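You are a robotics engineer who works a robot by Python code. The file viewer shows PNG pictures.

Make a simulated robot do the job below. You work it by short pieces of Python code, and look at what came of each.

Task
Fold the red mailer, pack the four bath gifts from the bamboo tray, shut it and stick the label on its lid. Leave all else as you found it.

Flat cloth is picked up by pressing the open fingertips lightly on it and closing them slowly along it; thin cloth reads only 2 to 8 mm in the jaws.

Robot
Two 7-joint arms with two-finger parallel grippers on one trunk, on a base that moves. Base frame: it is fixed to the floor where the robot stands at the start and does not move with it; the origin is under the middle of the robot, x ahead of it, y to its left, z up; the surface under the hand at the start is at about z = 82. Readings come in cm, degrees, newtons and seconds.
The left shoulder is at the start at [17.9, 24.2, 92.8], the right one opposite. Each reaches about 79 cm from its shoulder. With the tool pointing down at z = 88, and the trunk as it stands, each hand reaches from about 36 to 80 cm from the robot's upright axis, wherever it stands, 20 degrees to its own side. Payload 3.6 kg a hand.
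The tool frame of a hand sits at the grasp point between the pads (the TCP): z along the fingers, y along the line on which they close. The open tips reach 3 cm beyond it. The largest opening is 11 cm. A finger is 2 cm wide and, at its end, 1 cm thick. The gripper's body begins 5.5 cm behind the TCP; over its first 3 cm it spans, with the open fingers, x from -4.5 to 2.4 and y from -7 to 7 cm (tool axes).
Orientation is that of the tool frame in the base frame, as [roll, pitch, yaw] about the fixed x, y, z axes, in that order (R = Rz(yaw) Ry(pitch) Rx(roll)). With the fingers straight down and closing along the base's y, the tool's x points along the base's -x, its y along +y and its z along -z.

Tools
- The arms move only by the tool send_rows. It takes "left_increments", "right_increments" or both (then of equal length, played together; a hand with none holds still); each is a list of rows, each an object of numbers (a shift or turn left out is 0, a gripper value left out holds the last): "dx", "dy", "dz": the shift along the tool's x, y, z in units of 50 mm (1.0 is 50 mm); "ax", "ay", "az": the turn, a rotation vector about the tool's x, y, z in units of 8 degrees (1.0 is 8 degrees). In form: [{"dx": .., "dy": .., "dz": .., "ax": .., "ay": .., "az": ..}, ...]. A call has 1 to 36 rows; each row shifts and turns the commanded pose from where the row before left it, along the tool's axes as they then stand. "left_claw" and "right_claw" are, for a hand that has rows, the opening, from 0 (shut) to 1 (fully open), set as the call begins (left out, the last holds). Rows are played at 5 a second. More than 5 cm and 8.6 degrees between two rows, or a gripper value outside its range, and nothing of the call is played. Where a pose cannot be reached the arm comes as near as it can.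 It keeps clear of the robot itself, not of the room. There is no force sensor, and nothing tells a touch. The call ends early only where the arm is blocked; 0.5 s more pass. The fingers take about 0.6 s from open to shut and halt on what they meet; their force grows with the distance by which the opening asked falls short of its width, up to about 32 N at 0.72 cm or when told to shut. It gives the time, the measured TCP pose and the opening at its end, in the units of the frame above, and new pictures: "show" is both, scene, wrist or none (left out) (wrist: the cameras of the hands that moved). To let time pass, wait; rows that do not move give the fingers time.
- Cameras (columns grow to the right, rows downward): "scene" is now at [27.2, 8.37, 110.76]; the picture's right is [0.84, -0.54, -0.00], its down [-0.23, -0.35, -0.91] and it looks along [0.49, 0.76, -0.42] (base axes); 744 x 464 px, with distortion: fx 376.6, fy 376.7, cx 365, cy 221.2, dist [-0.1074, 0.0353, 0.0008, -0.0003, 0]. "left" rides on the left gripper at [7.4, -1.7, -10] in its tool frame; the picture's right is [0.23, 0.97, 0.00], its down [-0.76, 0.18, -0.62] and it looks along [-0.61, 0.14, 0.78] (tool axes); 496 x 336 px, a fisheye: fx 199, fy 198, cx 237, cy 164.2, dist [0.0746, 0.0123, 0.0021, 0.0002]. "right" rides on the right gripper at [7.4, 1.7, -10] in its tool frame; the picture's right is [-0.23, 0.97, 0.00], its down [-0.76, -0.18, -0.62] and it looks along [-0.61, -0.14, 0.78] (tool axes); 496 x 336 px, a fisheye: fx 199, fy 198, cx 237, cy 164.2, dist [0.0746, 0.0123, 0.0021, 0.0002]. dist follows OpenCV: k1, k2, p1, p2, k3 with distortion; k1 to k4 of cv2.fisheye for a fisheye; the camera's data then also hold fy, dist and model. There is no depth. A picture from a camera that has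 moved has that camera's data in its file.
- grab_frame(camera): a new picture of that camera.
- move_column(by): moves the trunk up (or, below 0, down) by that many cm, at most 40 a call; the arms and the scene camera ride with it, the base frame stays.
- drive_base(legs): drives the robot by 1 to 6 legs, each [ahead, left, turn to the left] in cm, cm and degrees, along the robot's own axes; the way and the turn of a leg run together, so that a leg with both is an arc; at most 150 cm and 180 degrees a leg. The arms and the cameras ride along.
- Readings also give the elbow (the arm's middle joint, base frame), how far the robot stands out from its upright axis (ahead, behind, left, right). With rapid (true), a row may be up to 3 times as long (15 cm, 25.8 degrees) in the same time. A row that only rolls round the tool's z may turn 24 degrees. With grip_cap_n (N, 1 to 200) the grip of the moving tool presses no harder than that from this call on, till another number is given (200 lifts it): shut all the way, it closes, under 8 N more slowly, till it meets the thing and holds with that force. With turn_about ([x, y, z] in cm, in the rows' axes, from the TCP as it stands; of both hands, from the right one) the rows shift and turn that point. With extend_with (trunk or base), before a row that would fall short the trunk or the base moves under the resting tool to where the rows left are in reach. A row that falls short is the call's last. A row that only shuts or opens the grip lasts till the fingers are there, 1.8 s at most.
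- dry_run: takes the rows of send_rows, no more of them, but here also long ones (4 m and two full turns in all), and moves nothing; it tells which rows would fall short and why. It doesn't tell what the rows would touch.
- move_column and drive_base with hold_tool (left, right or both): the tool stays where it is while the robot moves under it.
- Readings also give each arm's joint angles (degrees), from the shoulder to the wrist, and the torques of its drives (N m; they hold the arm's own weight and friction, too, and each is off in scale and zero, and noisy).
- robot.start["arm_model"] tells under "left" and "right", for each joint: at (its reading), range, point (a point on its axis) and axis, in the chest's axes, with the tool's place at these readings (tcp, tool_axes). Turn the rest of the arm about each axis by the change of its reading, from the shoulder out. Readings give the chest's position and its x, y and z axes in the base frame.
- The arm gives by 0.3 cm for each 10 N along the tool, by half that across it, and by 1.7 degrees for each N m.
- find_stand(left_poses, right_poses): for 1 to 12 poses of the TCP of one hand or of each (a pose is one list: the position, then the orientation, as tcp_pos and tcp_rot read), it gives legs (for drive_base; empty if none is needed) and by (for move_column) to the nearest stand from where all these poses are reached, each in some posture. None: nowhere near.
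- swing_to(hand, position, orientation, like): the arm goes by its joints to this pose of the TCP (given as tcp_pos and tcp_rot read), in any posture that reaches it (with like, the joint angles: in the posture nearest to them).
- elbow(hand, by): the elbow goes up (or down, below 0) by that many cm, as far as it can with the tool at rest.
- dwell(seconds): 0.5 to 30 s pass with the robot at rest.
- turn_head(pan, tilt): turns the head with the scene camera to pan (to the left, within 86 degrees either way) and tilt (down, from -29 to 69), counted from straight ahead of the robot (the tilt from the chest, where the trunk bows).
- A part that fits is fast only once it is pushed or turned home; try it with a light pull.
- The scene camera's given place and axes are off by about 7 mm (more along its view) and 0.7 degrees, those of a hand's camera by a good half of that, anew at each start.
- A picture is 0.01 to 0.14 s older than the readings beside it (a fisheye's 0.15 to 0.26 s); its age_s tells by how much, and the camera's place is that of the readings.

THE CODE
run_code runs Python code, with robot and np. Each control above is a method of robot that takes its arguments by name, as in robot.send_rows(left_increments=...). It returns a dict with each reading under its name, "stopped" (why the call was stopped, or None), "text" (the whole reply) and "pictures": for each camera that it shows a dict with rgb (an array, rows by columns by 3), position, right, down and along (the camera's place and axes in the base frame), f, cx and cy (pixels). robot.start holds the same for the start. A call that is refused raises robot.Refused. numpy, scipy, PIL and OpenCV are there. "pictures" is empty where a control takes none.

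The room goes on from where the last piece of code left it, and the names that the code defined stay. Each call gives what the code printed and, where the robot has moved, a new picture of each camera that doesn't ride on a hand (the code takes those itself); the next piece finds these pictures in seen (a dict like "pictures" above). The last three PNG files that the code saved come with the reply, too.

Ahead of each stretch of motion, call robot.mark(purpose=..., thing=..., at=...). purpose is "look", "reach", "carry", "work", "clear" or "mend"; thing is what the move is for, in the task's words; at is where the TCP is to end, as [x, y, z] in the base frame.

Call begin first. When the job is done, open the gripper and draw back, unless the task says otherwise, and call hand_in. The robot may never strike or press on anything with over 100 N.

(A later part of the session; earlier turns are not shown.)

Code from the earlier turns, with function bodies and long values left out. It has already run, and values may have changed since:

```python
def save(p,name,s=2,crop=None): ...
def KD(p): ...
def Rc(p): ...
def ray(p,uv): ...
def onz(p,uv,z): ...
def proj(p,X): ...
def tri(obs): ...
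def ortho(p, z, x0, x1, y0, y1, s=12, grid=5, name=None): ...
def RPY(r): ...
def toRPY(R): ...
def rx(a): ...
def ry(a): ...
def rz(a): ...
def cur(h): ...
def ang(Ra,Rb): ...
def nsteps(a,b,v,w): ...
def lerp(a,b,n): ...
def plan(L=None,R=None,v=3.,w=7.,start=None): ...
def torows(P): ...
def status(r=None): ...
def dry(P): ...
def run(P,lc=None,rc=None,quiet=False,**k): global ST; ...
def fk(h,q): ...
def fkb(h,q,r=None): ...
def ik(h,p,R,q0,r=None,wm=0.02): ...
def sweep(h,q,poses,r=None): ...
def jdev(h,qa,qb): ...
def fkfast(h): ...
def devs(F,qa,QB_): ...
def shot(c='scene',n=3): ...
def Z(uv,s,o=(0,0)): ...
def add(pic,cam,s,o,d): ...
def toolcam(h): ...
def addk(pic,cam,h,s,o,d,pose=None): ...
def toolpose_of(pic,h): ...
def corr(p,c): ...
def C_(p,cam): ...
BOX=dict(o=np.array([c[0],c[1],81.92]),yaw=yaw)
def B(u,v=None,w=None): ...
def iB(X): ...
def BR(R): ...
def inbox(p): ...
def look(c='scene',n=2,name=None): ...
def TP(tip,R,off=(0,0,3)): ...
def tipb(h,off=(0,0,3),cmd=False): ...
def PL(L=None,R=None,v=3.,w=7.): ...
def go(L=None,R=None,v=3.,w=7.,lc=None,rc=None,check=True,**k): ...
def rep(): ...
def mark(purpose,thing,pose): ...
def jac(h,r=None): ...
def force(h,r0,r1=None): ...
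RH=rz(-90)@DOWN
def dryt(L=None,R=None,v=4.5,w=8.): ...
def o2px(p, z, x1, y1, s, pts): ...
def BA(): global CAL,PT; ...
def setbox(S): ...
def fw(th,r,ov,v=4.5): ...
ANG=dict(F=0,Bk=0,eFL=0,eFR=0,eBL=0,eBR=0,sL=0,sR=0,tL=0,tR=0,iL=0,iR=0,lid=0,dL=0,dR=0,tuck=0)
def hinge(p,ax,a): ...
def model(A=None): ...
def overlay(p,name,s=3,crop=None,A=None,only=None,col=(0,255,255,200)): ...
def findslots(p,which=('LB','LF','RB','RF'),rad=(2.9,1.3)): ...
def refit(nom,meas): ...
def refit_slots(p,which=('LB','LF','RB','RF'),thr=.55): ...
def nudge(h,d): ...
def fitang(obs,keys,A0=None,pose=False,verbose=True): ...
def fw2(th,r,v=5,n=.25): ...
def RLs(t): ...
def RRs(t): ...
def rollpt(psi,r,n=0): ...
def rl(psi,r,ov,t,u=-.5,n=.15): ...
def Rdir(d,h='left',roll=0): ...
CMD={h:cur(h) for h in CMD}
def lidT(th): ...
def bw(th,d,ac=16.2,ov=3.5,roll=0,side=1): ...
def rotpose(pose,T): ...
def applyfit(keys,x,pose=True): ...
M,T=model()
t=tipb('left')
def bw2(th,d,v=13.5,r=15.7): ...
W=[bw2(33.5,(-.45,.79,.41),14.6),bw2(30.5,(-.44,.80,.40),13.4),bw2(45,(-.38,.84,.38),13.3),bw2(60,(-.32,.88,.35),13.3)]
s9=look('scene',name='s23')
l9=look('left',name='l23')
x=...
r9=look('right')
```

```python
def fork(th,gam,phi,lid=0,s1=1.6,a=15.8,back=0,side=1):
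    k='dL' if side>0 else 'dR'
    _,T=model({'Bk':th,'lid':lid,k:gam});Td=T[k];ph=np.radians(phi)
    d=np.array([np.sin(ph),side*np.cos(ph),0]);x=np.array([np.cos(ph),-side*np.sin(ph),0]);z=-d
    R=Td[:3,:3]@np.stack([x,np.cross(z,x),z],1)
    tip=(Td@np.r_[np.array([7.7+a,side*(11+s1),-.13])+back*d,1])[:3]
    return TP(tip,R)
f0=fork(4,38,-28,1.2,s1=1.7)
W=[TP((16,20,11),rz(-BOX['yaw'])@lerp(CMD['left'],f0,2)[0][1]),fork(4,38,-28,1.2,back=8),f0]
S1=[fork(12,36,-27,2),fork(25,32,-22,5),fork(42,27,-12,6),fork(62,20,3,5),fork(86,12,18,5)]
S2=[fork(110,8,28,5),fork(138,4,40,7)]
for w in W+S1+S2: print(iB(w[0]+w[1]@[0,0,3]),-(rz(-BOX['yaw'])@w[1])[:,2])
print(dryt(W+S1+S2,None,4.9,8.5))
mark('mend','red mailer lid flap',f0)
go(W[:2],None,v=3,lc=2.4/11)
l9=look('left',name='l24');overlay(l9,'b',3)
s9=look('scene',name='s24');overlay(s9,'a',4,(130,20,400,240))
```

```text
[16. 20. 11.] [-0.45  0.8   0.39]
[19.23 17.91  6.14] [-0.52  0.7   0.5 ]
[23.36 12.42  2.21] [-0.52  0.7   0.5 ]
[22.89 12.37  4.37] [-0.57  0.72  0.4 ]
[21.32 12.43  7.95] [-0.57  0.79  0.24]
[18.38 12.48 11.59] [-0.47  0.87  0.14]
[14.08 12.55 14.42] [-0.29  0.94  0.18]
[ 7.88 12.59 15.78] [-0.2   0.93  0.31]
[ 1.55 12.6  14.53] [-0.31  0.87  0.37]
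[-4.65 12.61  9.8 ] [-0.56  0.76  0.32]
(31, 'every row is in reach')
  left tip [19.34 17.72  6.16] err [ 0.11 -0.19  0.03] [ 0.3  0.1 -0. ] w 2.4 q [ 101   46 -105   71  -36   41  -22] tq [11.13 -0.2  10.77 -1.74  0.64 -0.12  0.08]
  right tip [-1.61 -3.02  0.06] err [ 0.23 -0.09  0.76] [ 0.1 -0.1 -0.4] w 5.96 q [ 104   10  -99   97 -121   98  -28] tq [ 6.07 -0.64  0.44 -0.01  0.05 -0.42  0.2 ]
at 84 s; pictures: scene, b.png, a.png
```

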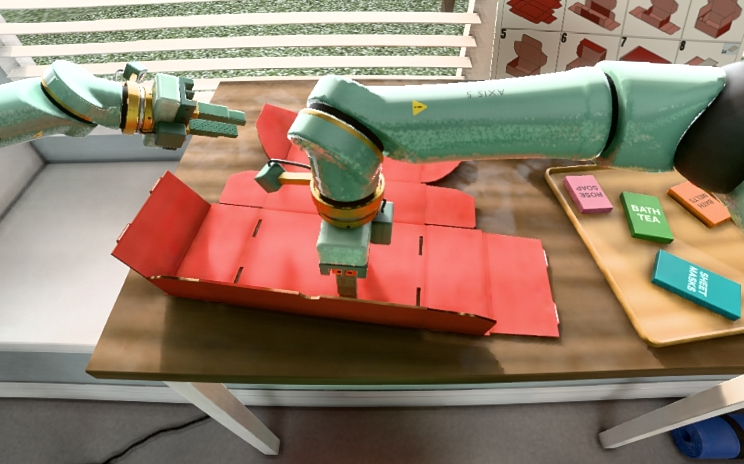

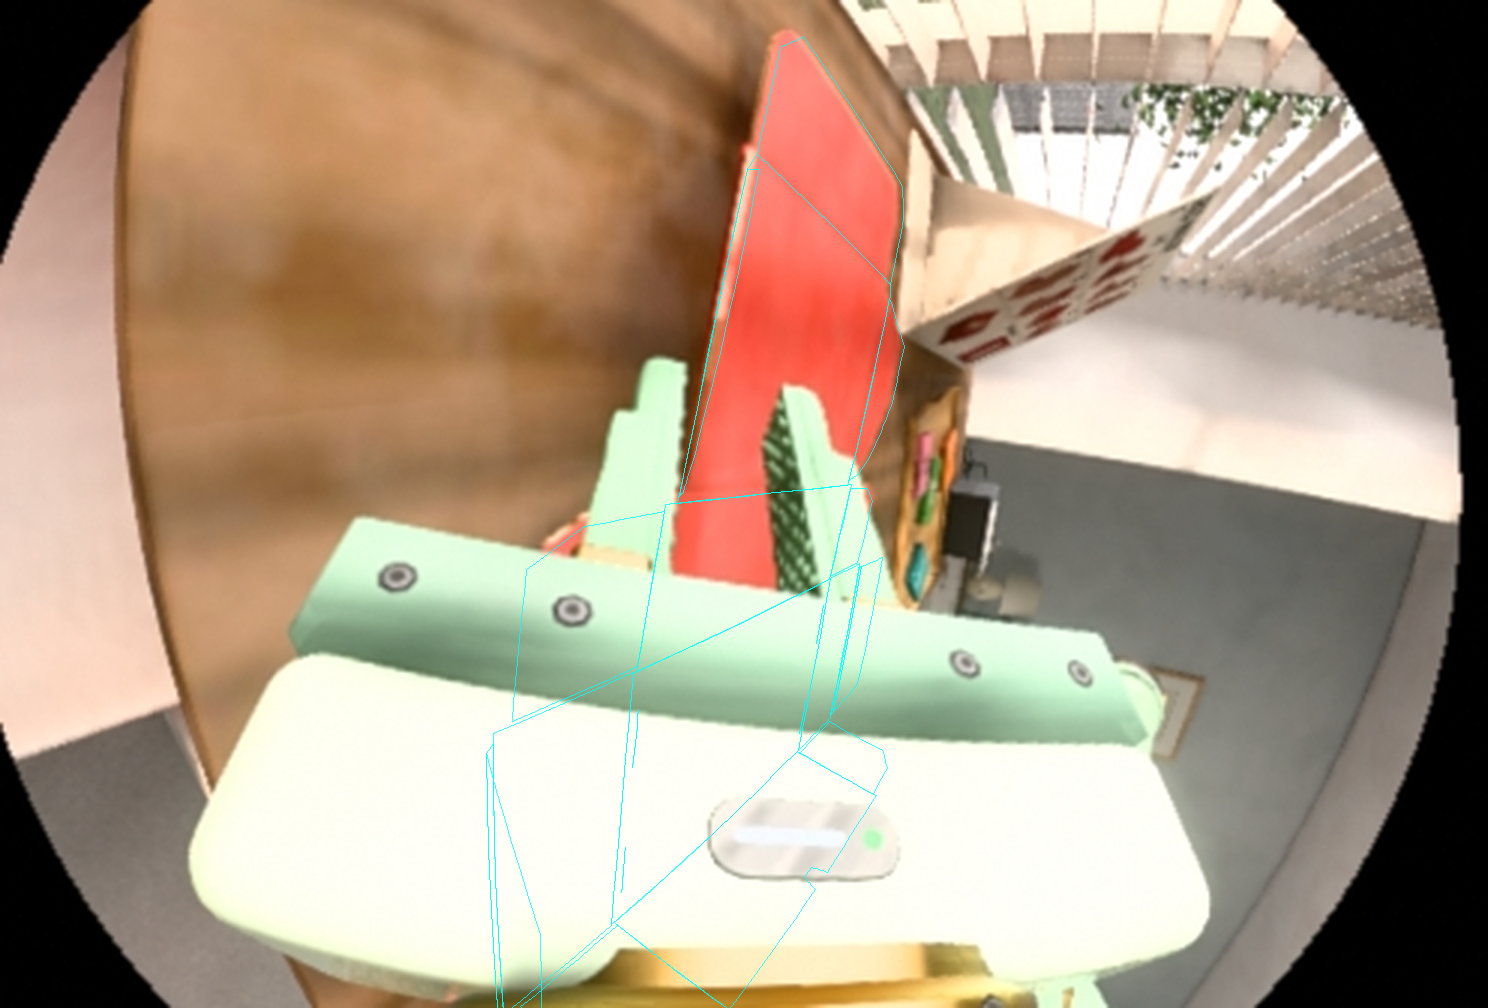

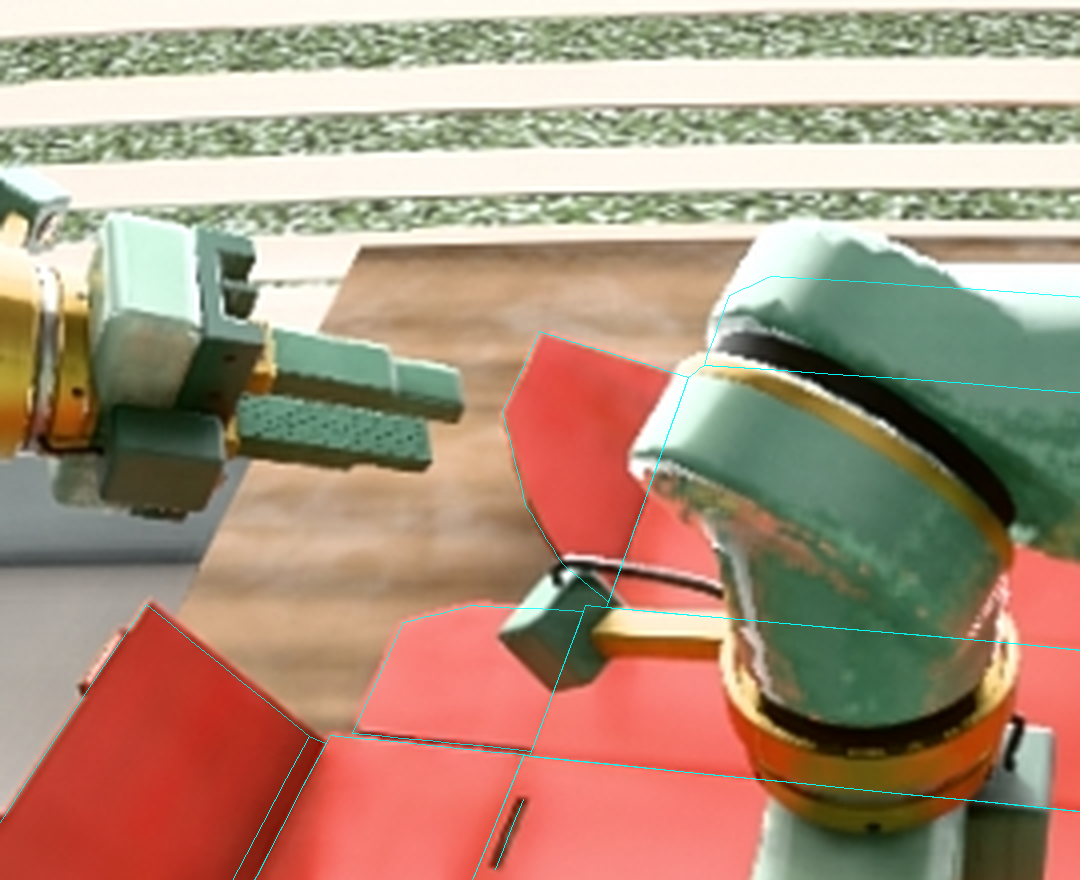

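```python
mark('mend','red mailer lid flap',f0)
go([f0],None,v=2)
go([f0],None,lc=.55/11)
mark('work','red mailer back wall',S1[2])
go(S1[:3],None,v=1.6)
s9=look('scene',name='s25');l9=look('left',name='l25')
ANG.update(Bk=42,lid=6,dL=27)
overlay(s9,'a',2);overlay(l9,'b',2.5)
```

```text
left tip [23.33 12.34  2.28] err [-0.02 -0.08  0.08] [ 0.2  0.2 -0.3] w 2.4 q [  95   33 -102   58  -35   40  -24] tq [12.89  0.66  9.2  -1.51  0.58 -0.18  0.14]
  right tip [-1.61 -3.02  0.06] err [ 0.23 -0.09  0.76] [ 0.1 -0.1 -0.4] w 5.96 q [ 104   10  -99   97 -121   98  -28] tq [ 5.51 -0.19  0.46 -0.46  0.13 -0.51  0.09]
  left tip [23.29 12.36  2.31] err [-0.06 -0.07  0.11] [ 0.3  0.2 -0. ] w 0.61 q [  95   33 -102   58  -35   40  -24] tq [12.56  0.74  9.88 -1.51  0.63 -0.1   0.11]
  right tip [-1.61 -3.02  0.06] err [ 0.23 -0.09  0.76] [ 0.1 -0.1 -0.4] w 5.96 q [ 104   10  -99   97 -121   98  -28] tq [ 5.99 -0.48  0.46 -0.21  0.08 -0.45  0.16]
  left tip [18.41 12.38 11.61] err [ 0.03 -0.1   0.03] [ 0.2  0.2 -0.1] w 0.57 q [ 82  44 -76  71 -33  51 -66] tq [12.28  1.27 10.9   1.28  1.15  0.48  0.17]
  right tip [-1.58 -3.04  0.06] err [ 0.26 -0.11  0.76] [ 0.1  0.  -0.6] w 5.91 q [ 104   10  -99   97 -121   98  -28] tq [ 5.62 -1.44  0.48 -0.26  0.09 -0.61  0.05]
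at 88 s; pictures: scene, a.png, b.png
```

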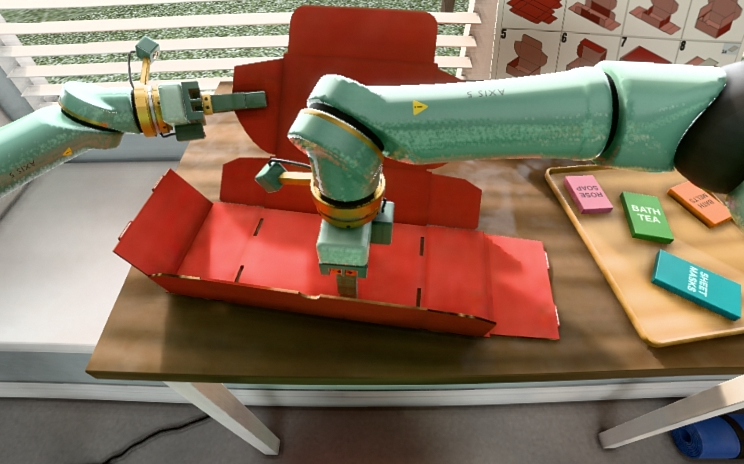

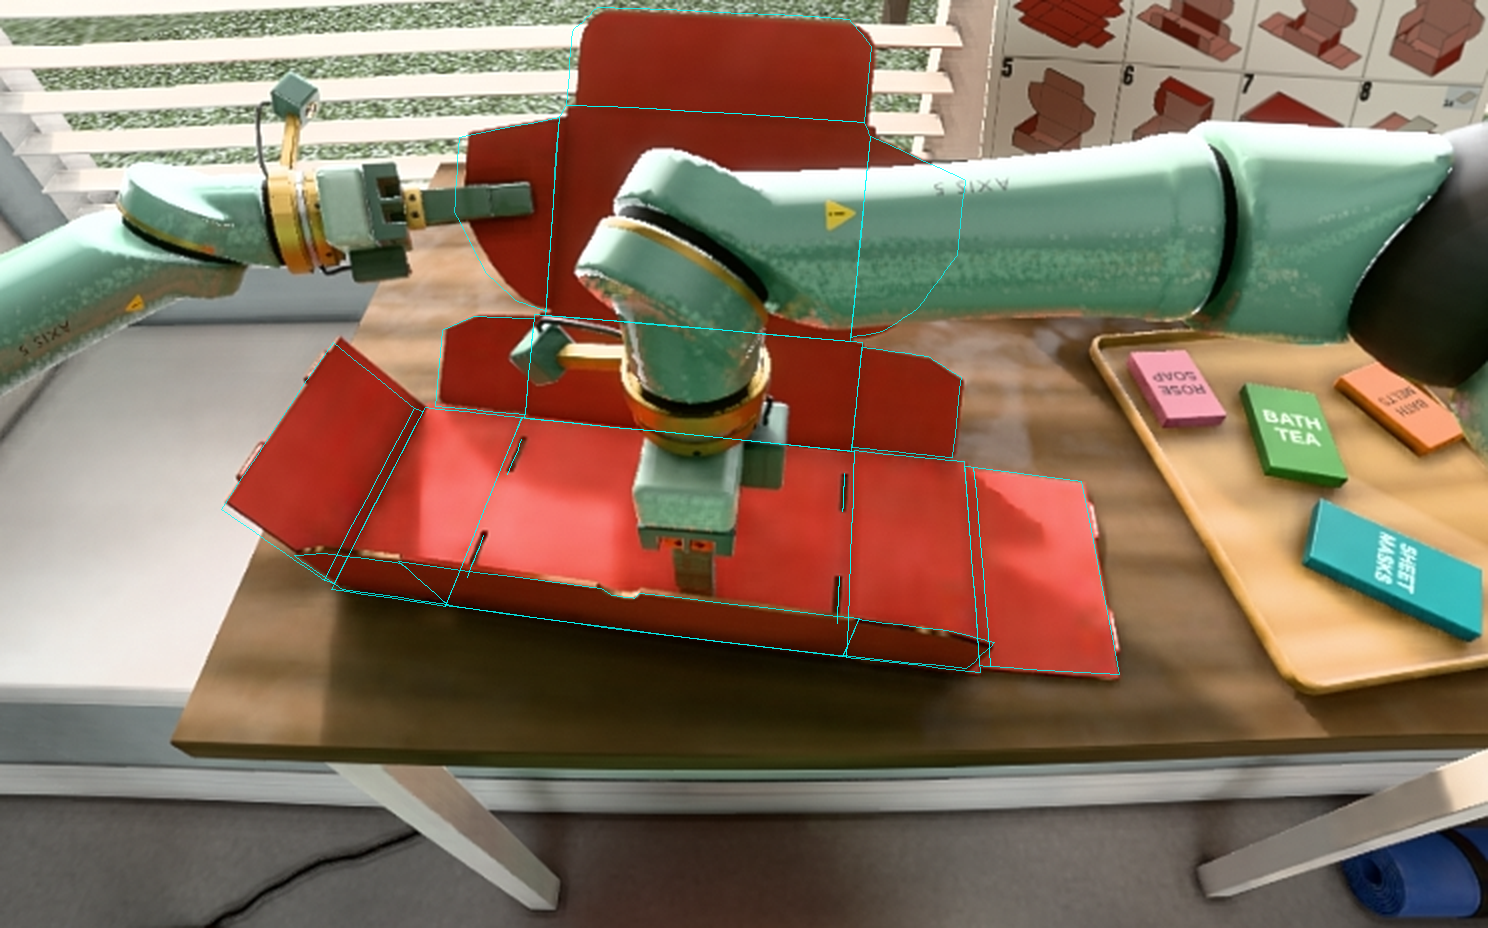

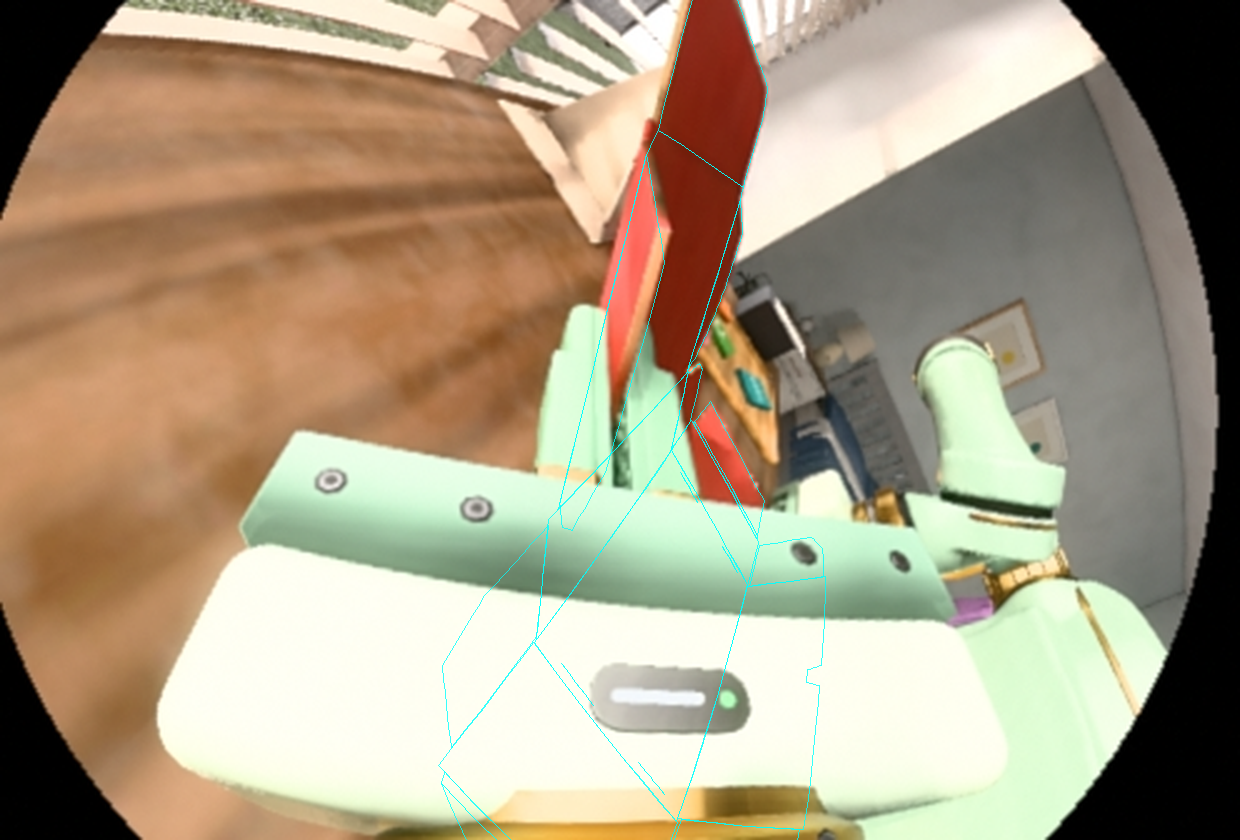

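```python
mark('work','red mailer back wall',S1[4])
go(S1[3:],None,v=2)
s9=look('scene',name='s26')
ANG.update(Bk=86,lid=5,dL=12)
overlay(s9,'a',2)
bk=[fork(62,17,6,3),fork(36,22,-10,1)]
go(bk,None,v=2.6)
s9=look('scene',name='s27');l9=look('left',name='l27')
ANG.update(Bk=36,lid=1,dL=22)
overlay(s9,'b',2);overlay(l9,'c',2.5)
```

```text
left tip [ 7.95 12.43 15.7 ] err [ 0.07 -0.17 -0.07] [ 0.1 -0.1 -0.1] w 0.55 q [ 88  56 -76  88 -49  66 -96] tq [10.46  0.46 11.56  0.35  1.33  0.28  0.06]
  right tip [-1.58 -3.03  0.06] err [ 0.26 -0.1   0.76] [ 0.1  0.  -0.6] w 5.94 q [ 104   10  -99   96 -121   98  -28] tq [ 5.95 -1.29  0.52  0.1   0.03 -0.54  0.1 ]
  left tip [20.11 12.47  9.84] err [ 0.01 -0.06  0.06] [-0.1  0.3 -0.2] w 0.48 q [ 87  35 -82  51 -36  69 -65] tq [12.37  1.44  9.74 -0.25  1.34  0.22  0.09]
  right tip [-1.59 -3.03  0.06] err [ 0.25 -0.1   0.76] [ 0.1  0.  -0.6] w 5.94 q [ 103   10  -99   96 -121   98  -28] tq [ 5.62 -0.9   0.68 -0.23  0.15 -0.59 -0.02]
at 92 s; pictures: scene, a.png, b.png, c.png
```

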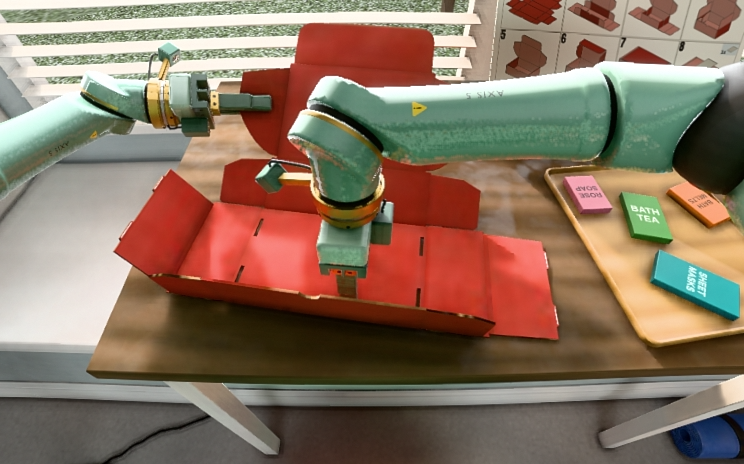

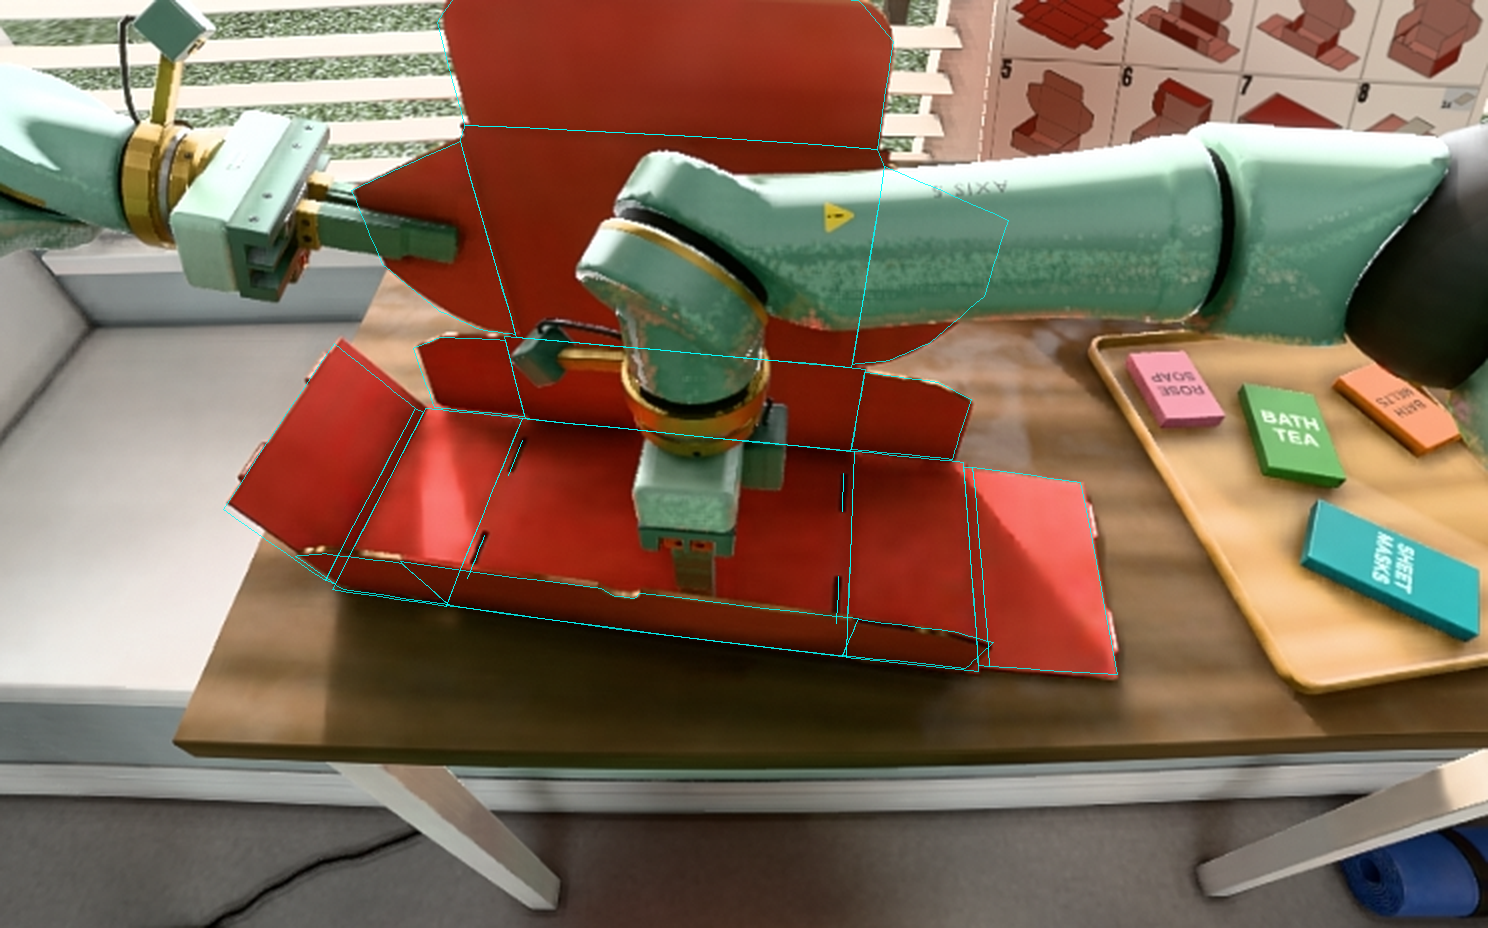

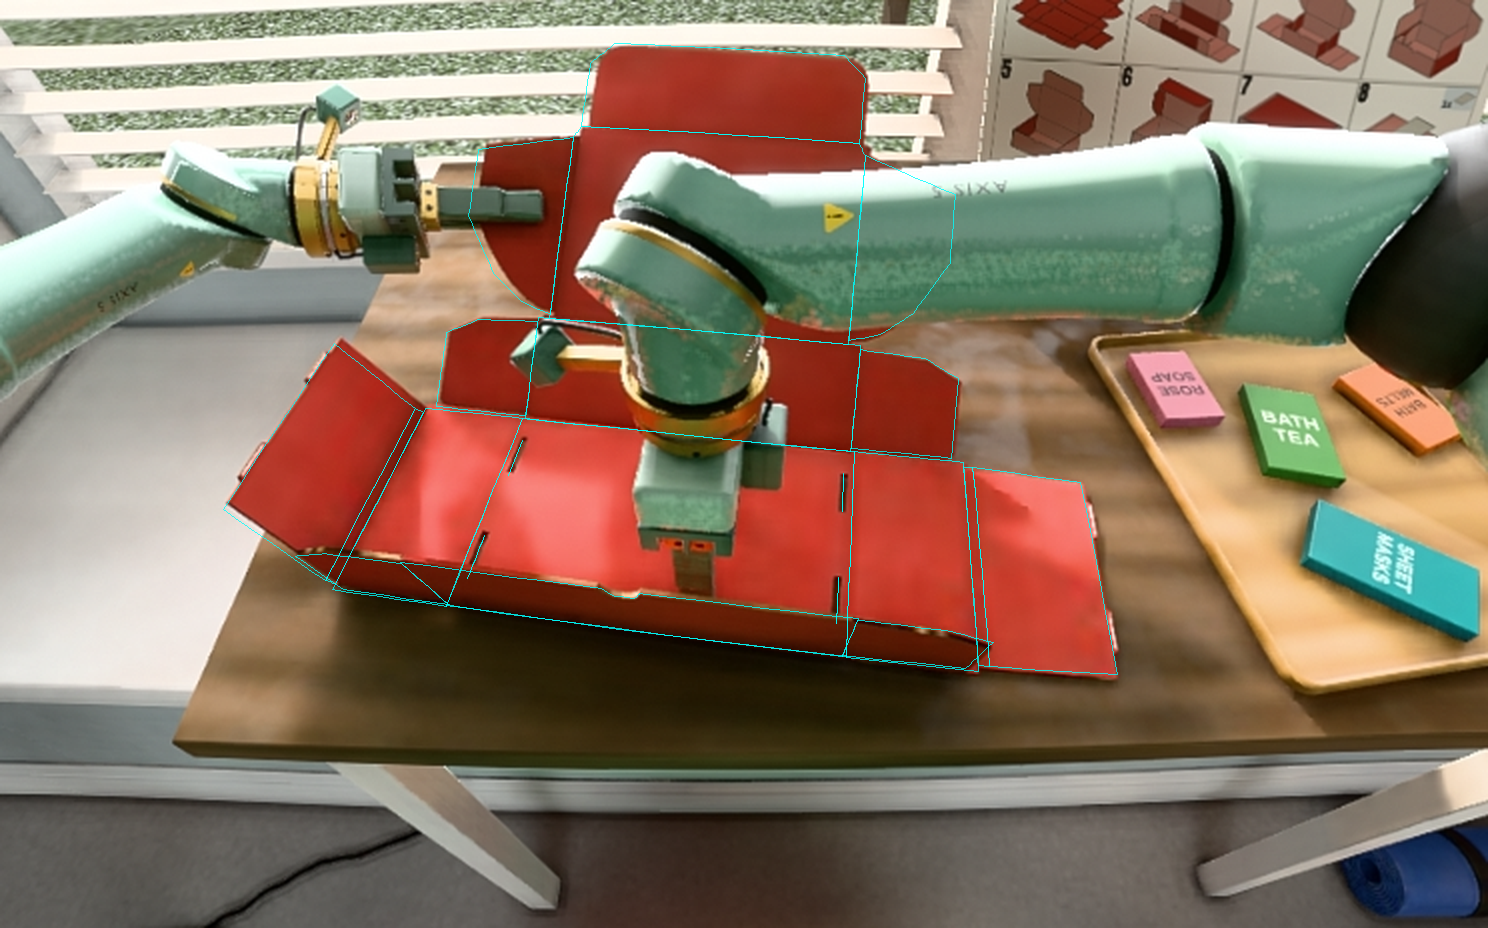

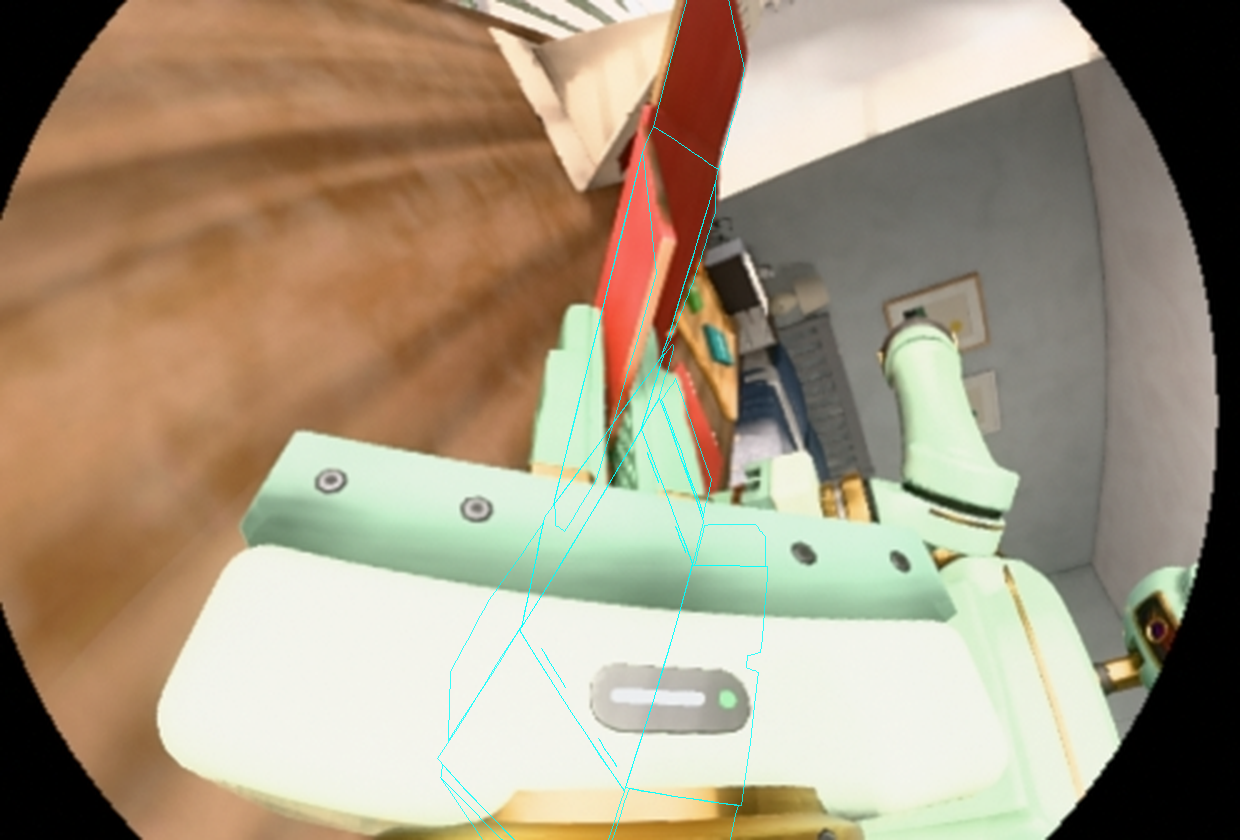

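```python
Rh=RRs(25)
hold=TP((0,-22.8,-0.7),Rh,(-1,0,3))
mark('reach','red mailer right flap',hold)
go(None,[TP((-1.5,-3.5,1.5),RH),TP((-.5,-13,2.5),RRs(12)),TP((0,-22.8,.7),Rh,(-1,0,3)),hold],v=[1.2,3.3,3.3,.7],rc=9/11)
s9=look('scene',name='s28')
overlay(s9,'a',2)
print(findslots(s9))
```

```text
err right [ 0.04 -0.11  0.69] 0.7
  left tip [20.1  12.52  9.84] err [-0.01 -0.01  0.06] [-0.   0.   0.1] w 0.48 q [ 86  35 -82  51 -36  69 -65] tq [12.04  0.63  8.87 -0.27  1.02  0.21  0.11]
  right tip [  0.08 -21.97   0.42] err [ 0.07 -0.1   0.69] [ 0.6 -0.1 -0.3] w 9.03 q [  91   62  -89  120 -109   72  -47] tq [ 2.29  2.63 -0.7  -0.81 -0.58  0.65 -0.07]
{'LB': (array([ 4.38, 11.38,  0.  ]), 0.8), 'LF': (array([-3.28, 11.47,  0.  ]), 0.68), 'RB': (array([  4.03, -11.47,   0.  ]), 0.84), 'RF': (array([ -3.58, -11.37,   0.  ]), 0.73)}
at 95 s; pictures: scene, a.png
```

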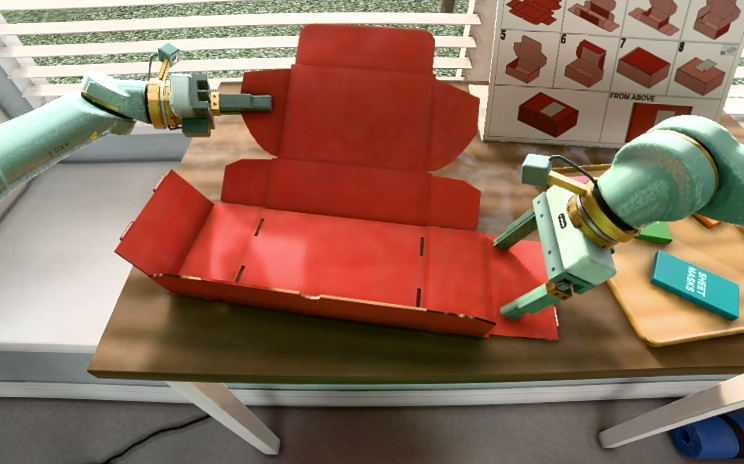

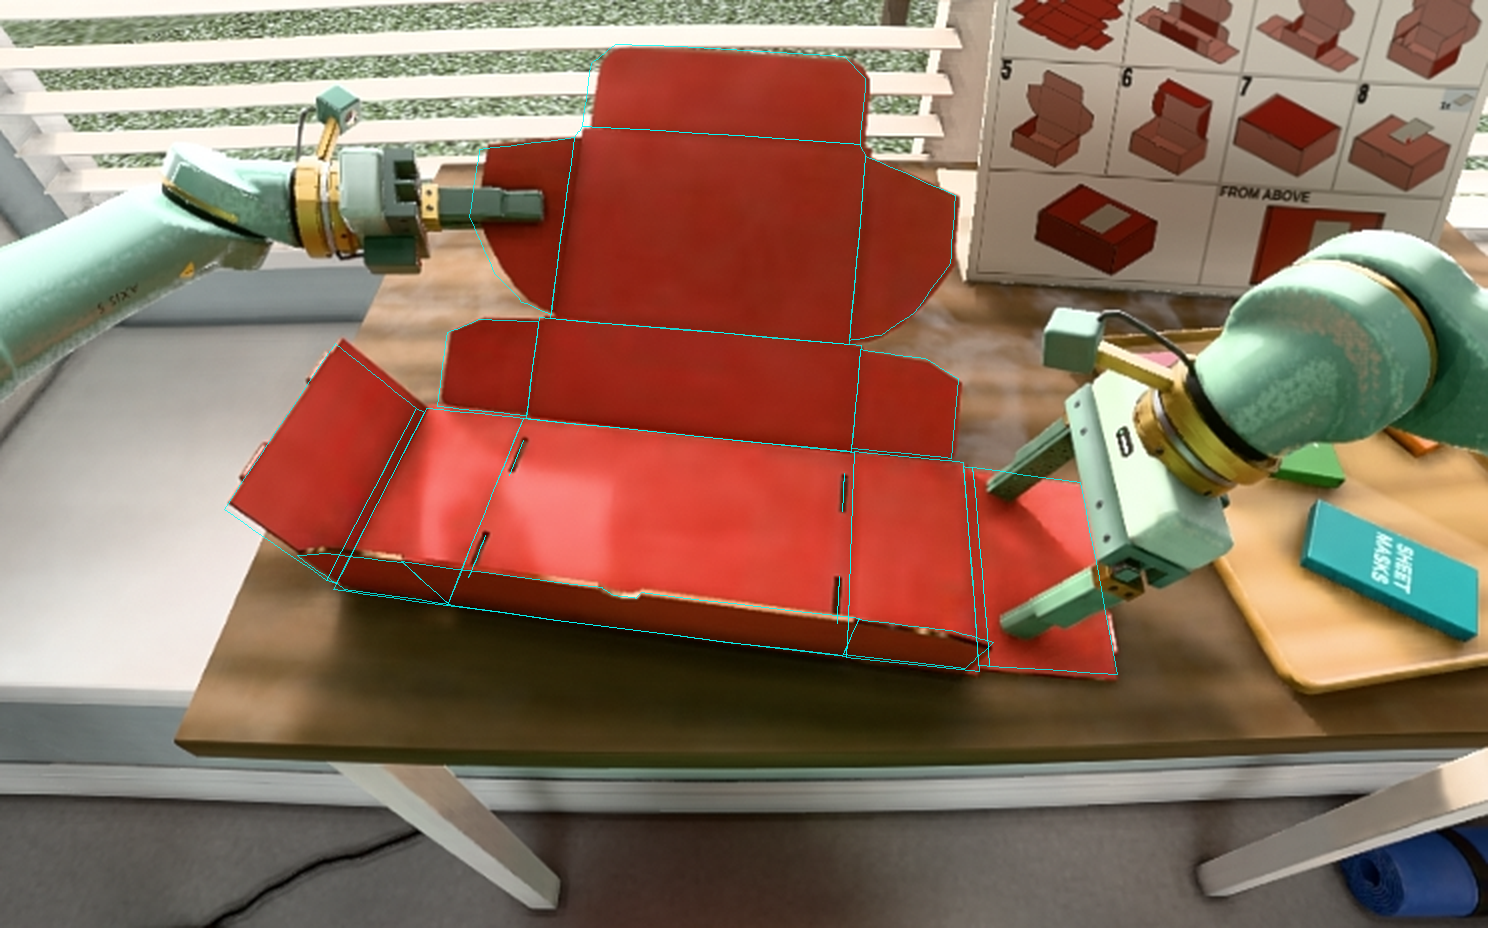

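```python
refit([(4.08,-11.45),(4.08,11.45)],[(4.03,-11.47),(4.3,11.4)])
S2=[fork(58,18,2,3,s1=1.8),fork(85,12,18,5,s1=1.8),fork(108,8,28,5,s1=1.8),fork(122,6,34,6,s1=1.8),fork(134,4,40,6,s1=1.8)]
mark('work','red mailer back wall',S2[-1])
go(S2,None,v=[2.6,2.6,2.2,1.8,1.4])
s9=look('scene',name='s29');l9=look('left',name='l29');r9=look('right',name='r29')
ANG.update(Bk=134,lid=6,dL=6)
overlay(s9,'a',2);overlay(l9,'b',2.5);overlay(r9,'c',2.5)
```

```text
shift [0.09 0.01] turn -0.68 resid 0.01
  left tip [-3.94 13.04 10.84] err [-0.09  0.24  0.08] [-0.2 -0.4  0. ] w 0.55 q [  74   84  -77  131  -60   21 -114] tq [5.33 3.18 8.81 1.31 0.34 0.03 0.11]
  right tip [  0.24 -21.96   0.41] err [ 0.06 -0.08  0.68] [ 0.6 -0.2  0. ] w 9.03 q [  91   62  -88  120 -109   72  -48] tq [ 3.09  2.67 -0.56 -0.49 -0.68  0.68  0.16]
at 99 s; pictures: scene, a.png, b.png, c.png
```

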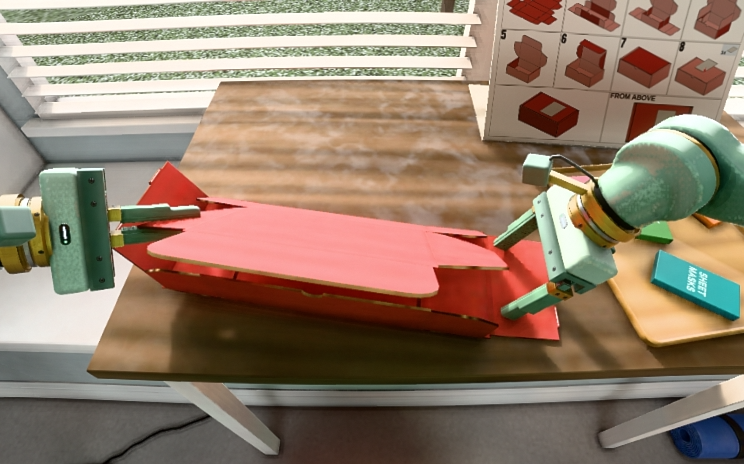

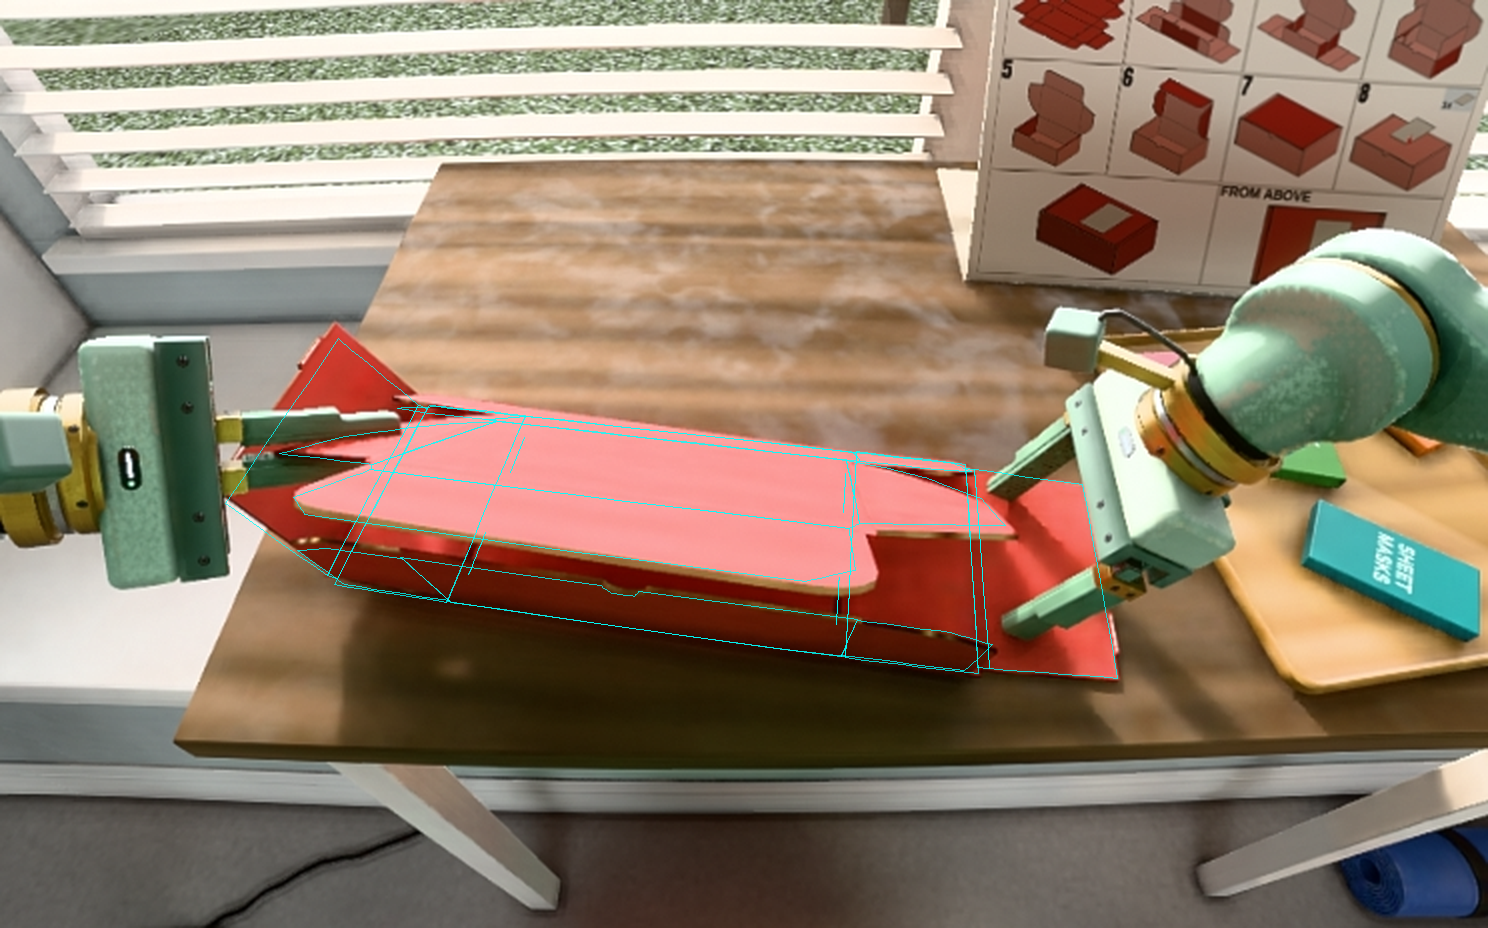

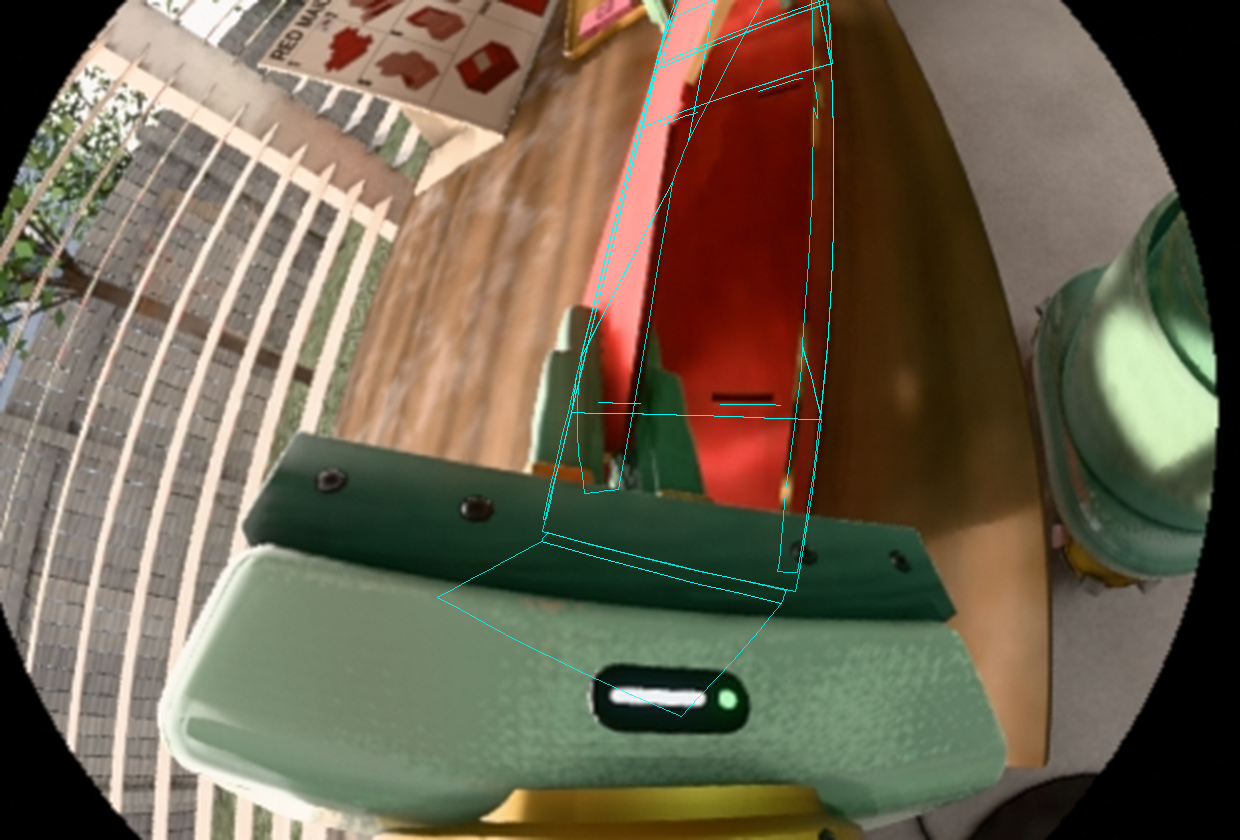

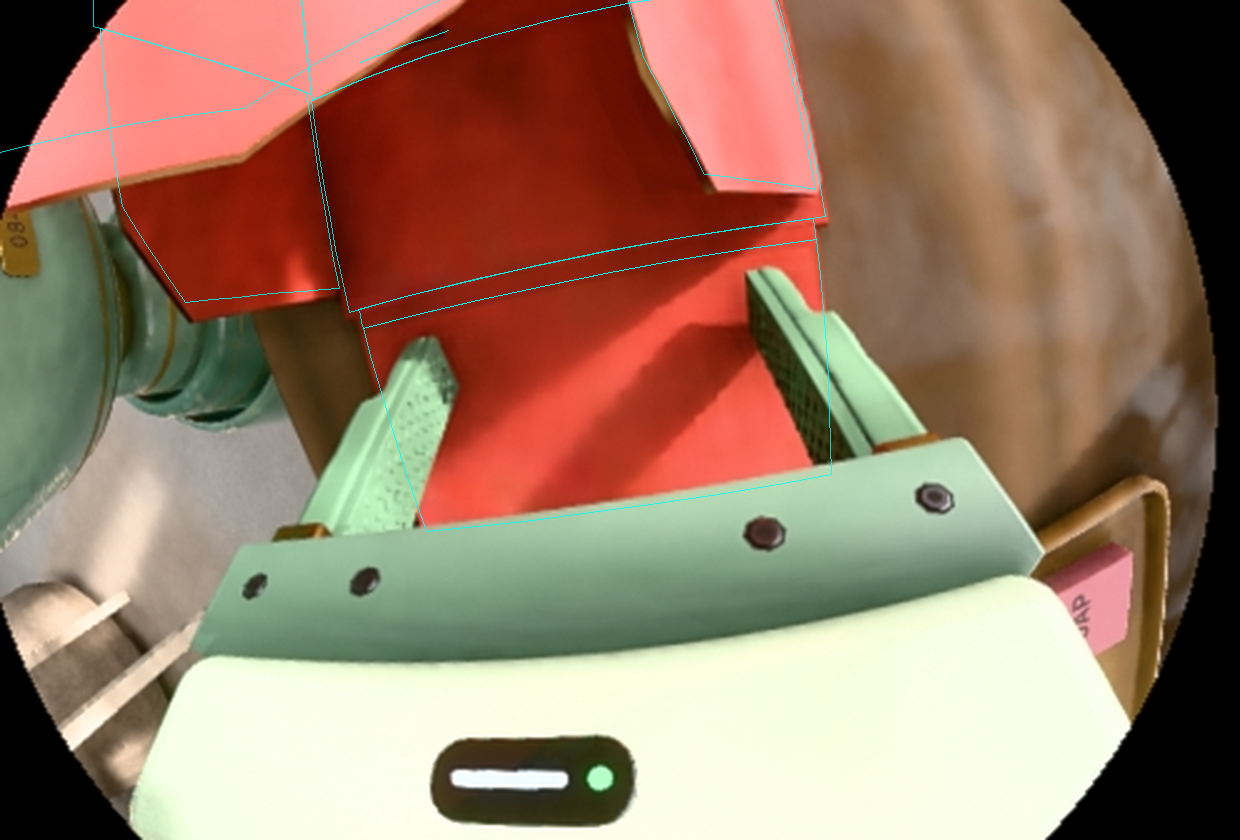

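```python
w=fork(141,4,42,7,s1=1.8,a=15.6)
mark('work','red mailer back wall',w)
go([w],None,v=1)
r9=look('right',name='r30');ANG.update(Bk=140,lid=7);overlay(r9,'c',2.5)
ST=robot.dwell(seconds=4)
W=[fork(122,8,34,5,s1=1.8,a=15.7),fork(100,12,26,3,s1=1.8),fork(80,18,18,2,s1=1.8)]
go(W,None,v=2.4)
go([W[-1]],None,lc=5/11)
s9=look('scene',name='s31');l9=look('left',name='l31')
ANG.update(Bk=80,lid=2,dL=30)
overlay(s9,'a',2);overlay(l9,'b',2.5)
```

```text
left tip [-4.99 12.87  9.21] err [-0.    0.07  0.17] [-0.2 -0.2 -0. ] w 0.61 q [  64   86  -74  134  -44   10 -136] tq [4.31 4.03 7.27 2.24 0.04 0.28 0.09]
  right tip [  0.2  -21.97   0.41] err [ 0.04 -0.09  0.68] [0.6 0.  0.6] w 9.03 q [  91   62  -88  120 -108   72  -48] tq [ 3.18  2.51 -0.46 -1.03 -0.63  0.64  0.28]
  left tip [ 9.82 12.7  15.65] err [ 0.1  -0.04 -0.03] [-0.3  0.2 -0.2] w 0.47 q [ 92  54 -79  84 -50  66 -84] tq [10.24  1.67 11.57 -0.22  1.03 -0.08  0.09]
  right tip [  0.2  -21.97   0.41] err [ 0.04 -0.09  0.68] [0.6 0.  0.6] w 9.03 q [  91   62  -88  120 -108   73  -48] tq [ 3.27  2.23 -0.36 -1.16 -0.63  0.74  0.26]
  left tip [ 9.68 12.71 15.81] err [-0.03 -0.04  0.15] [ 0.1  0.2 -0.3] w 4.97 q [ 92  54 -79  84 -50  66 -84] tq [10.46  1.29 11.02 -0.57  0.93 -0.08  0.09]
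  right tip [  0.2  -21.97   0.41] err [ 0.04 -0.09  0.68] [0.6 0.  0.6] w 9.03 q [  91   62  -88  120 -108   73  -48] tq [ 3.25  2.67 -0.39 -0.97 -0.73  0.7   0.31]
at 108 s; pictures: scene, c.png, a.png, b.png
```

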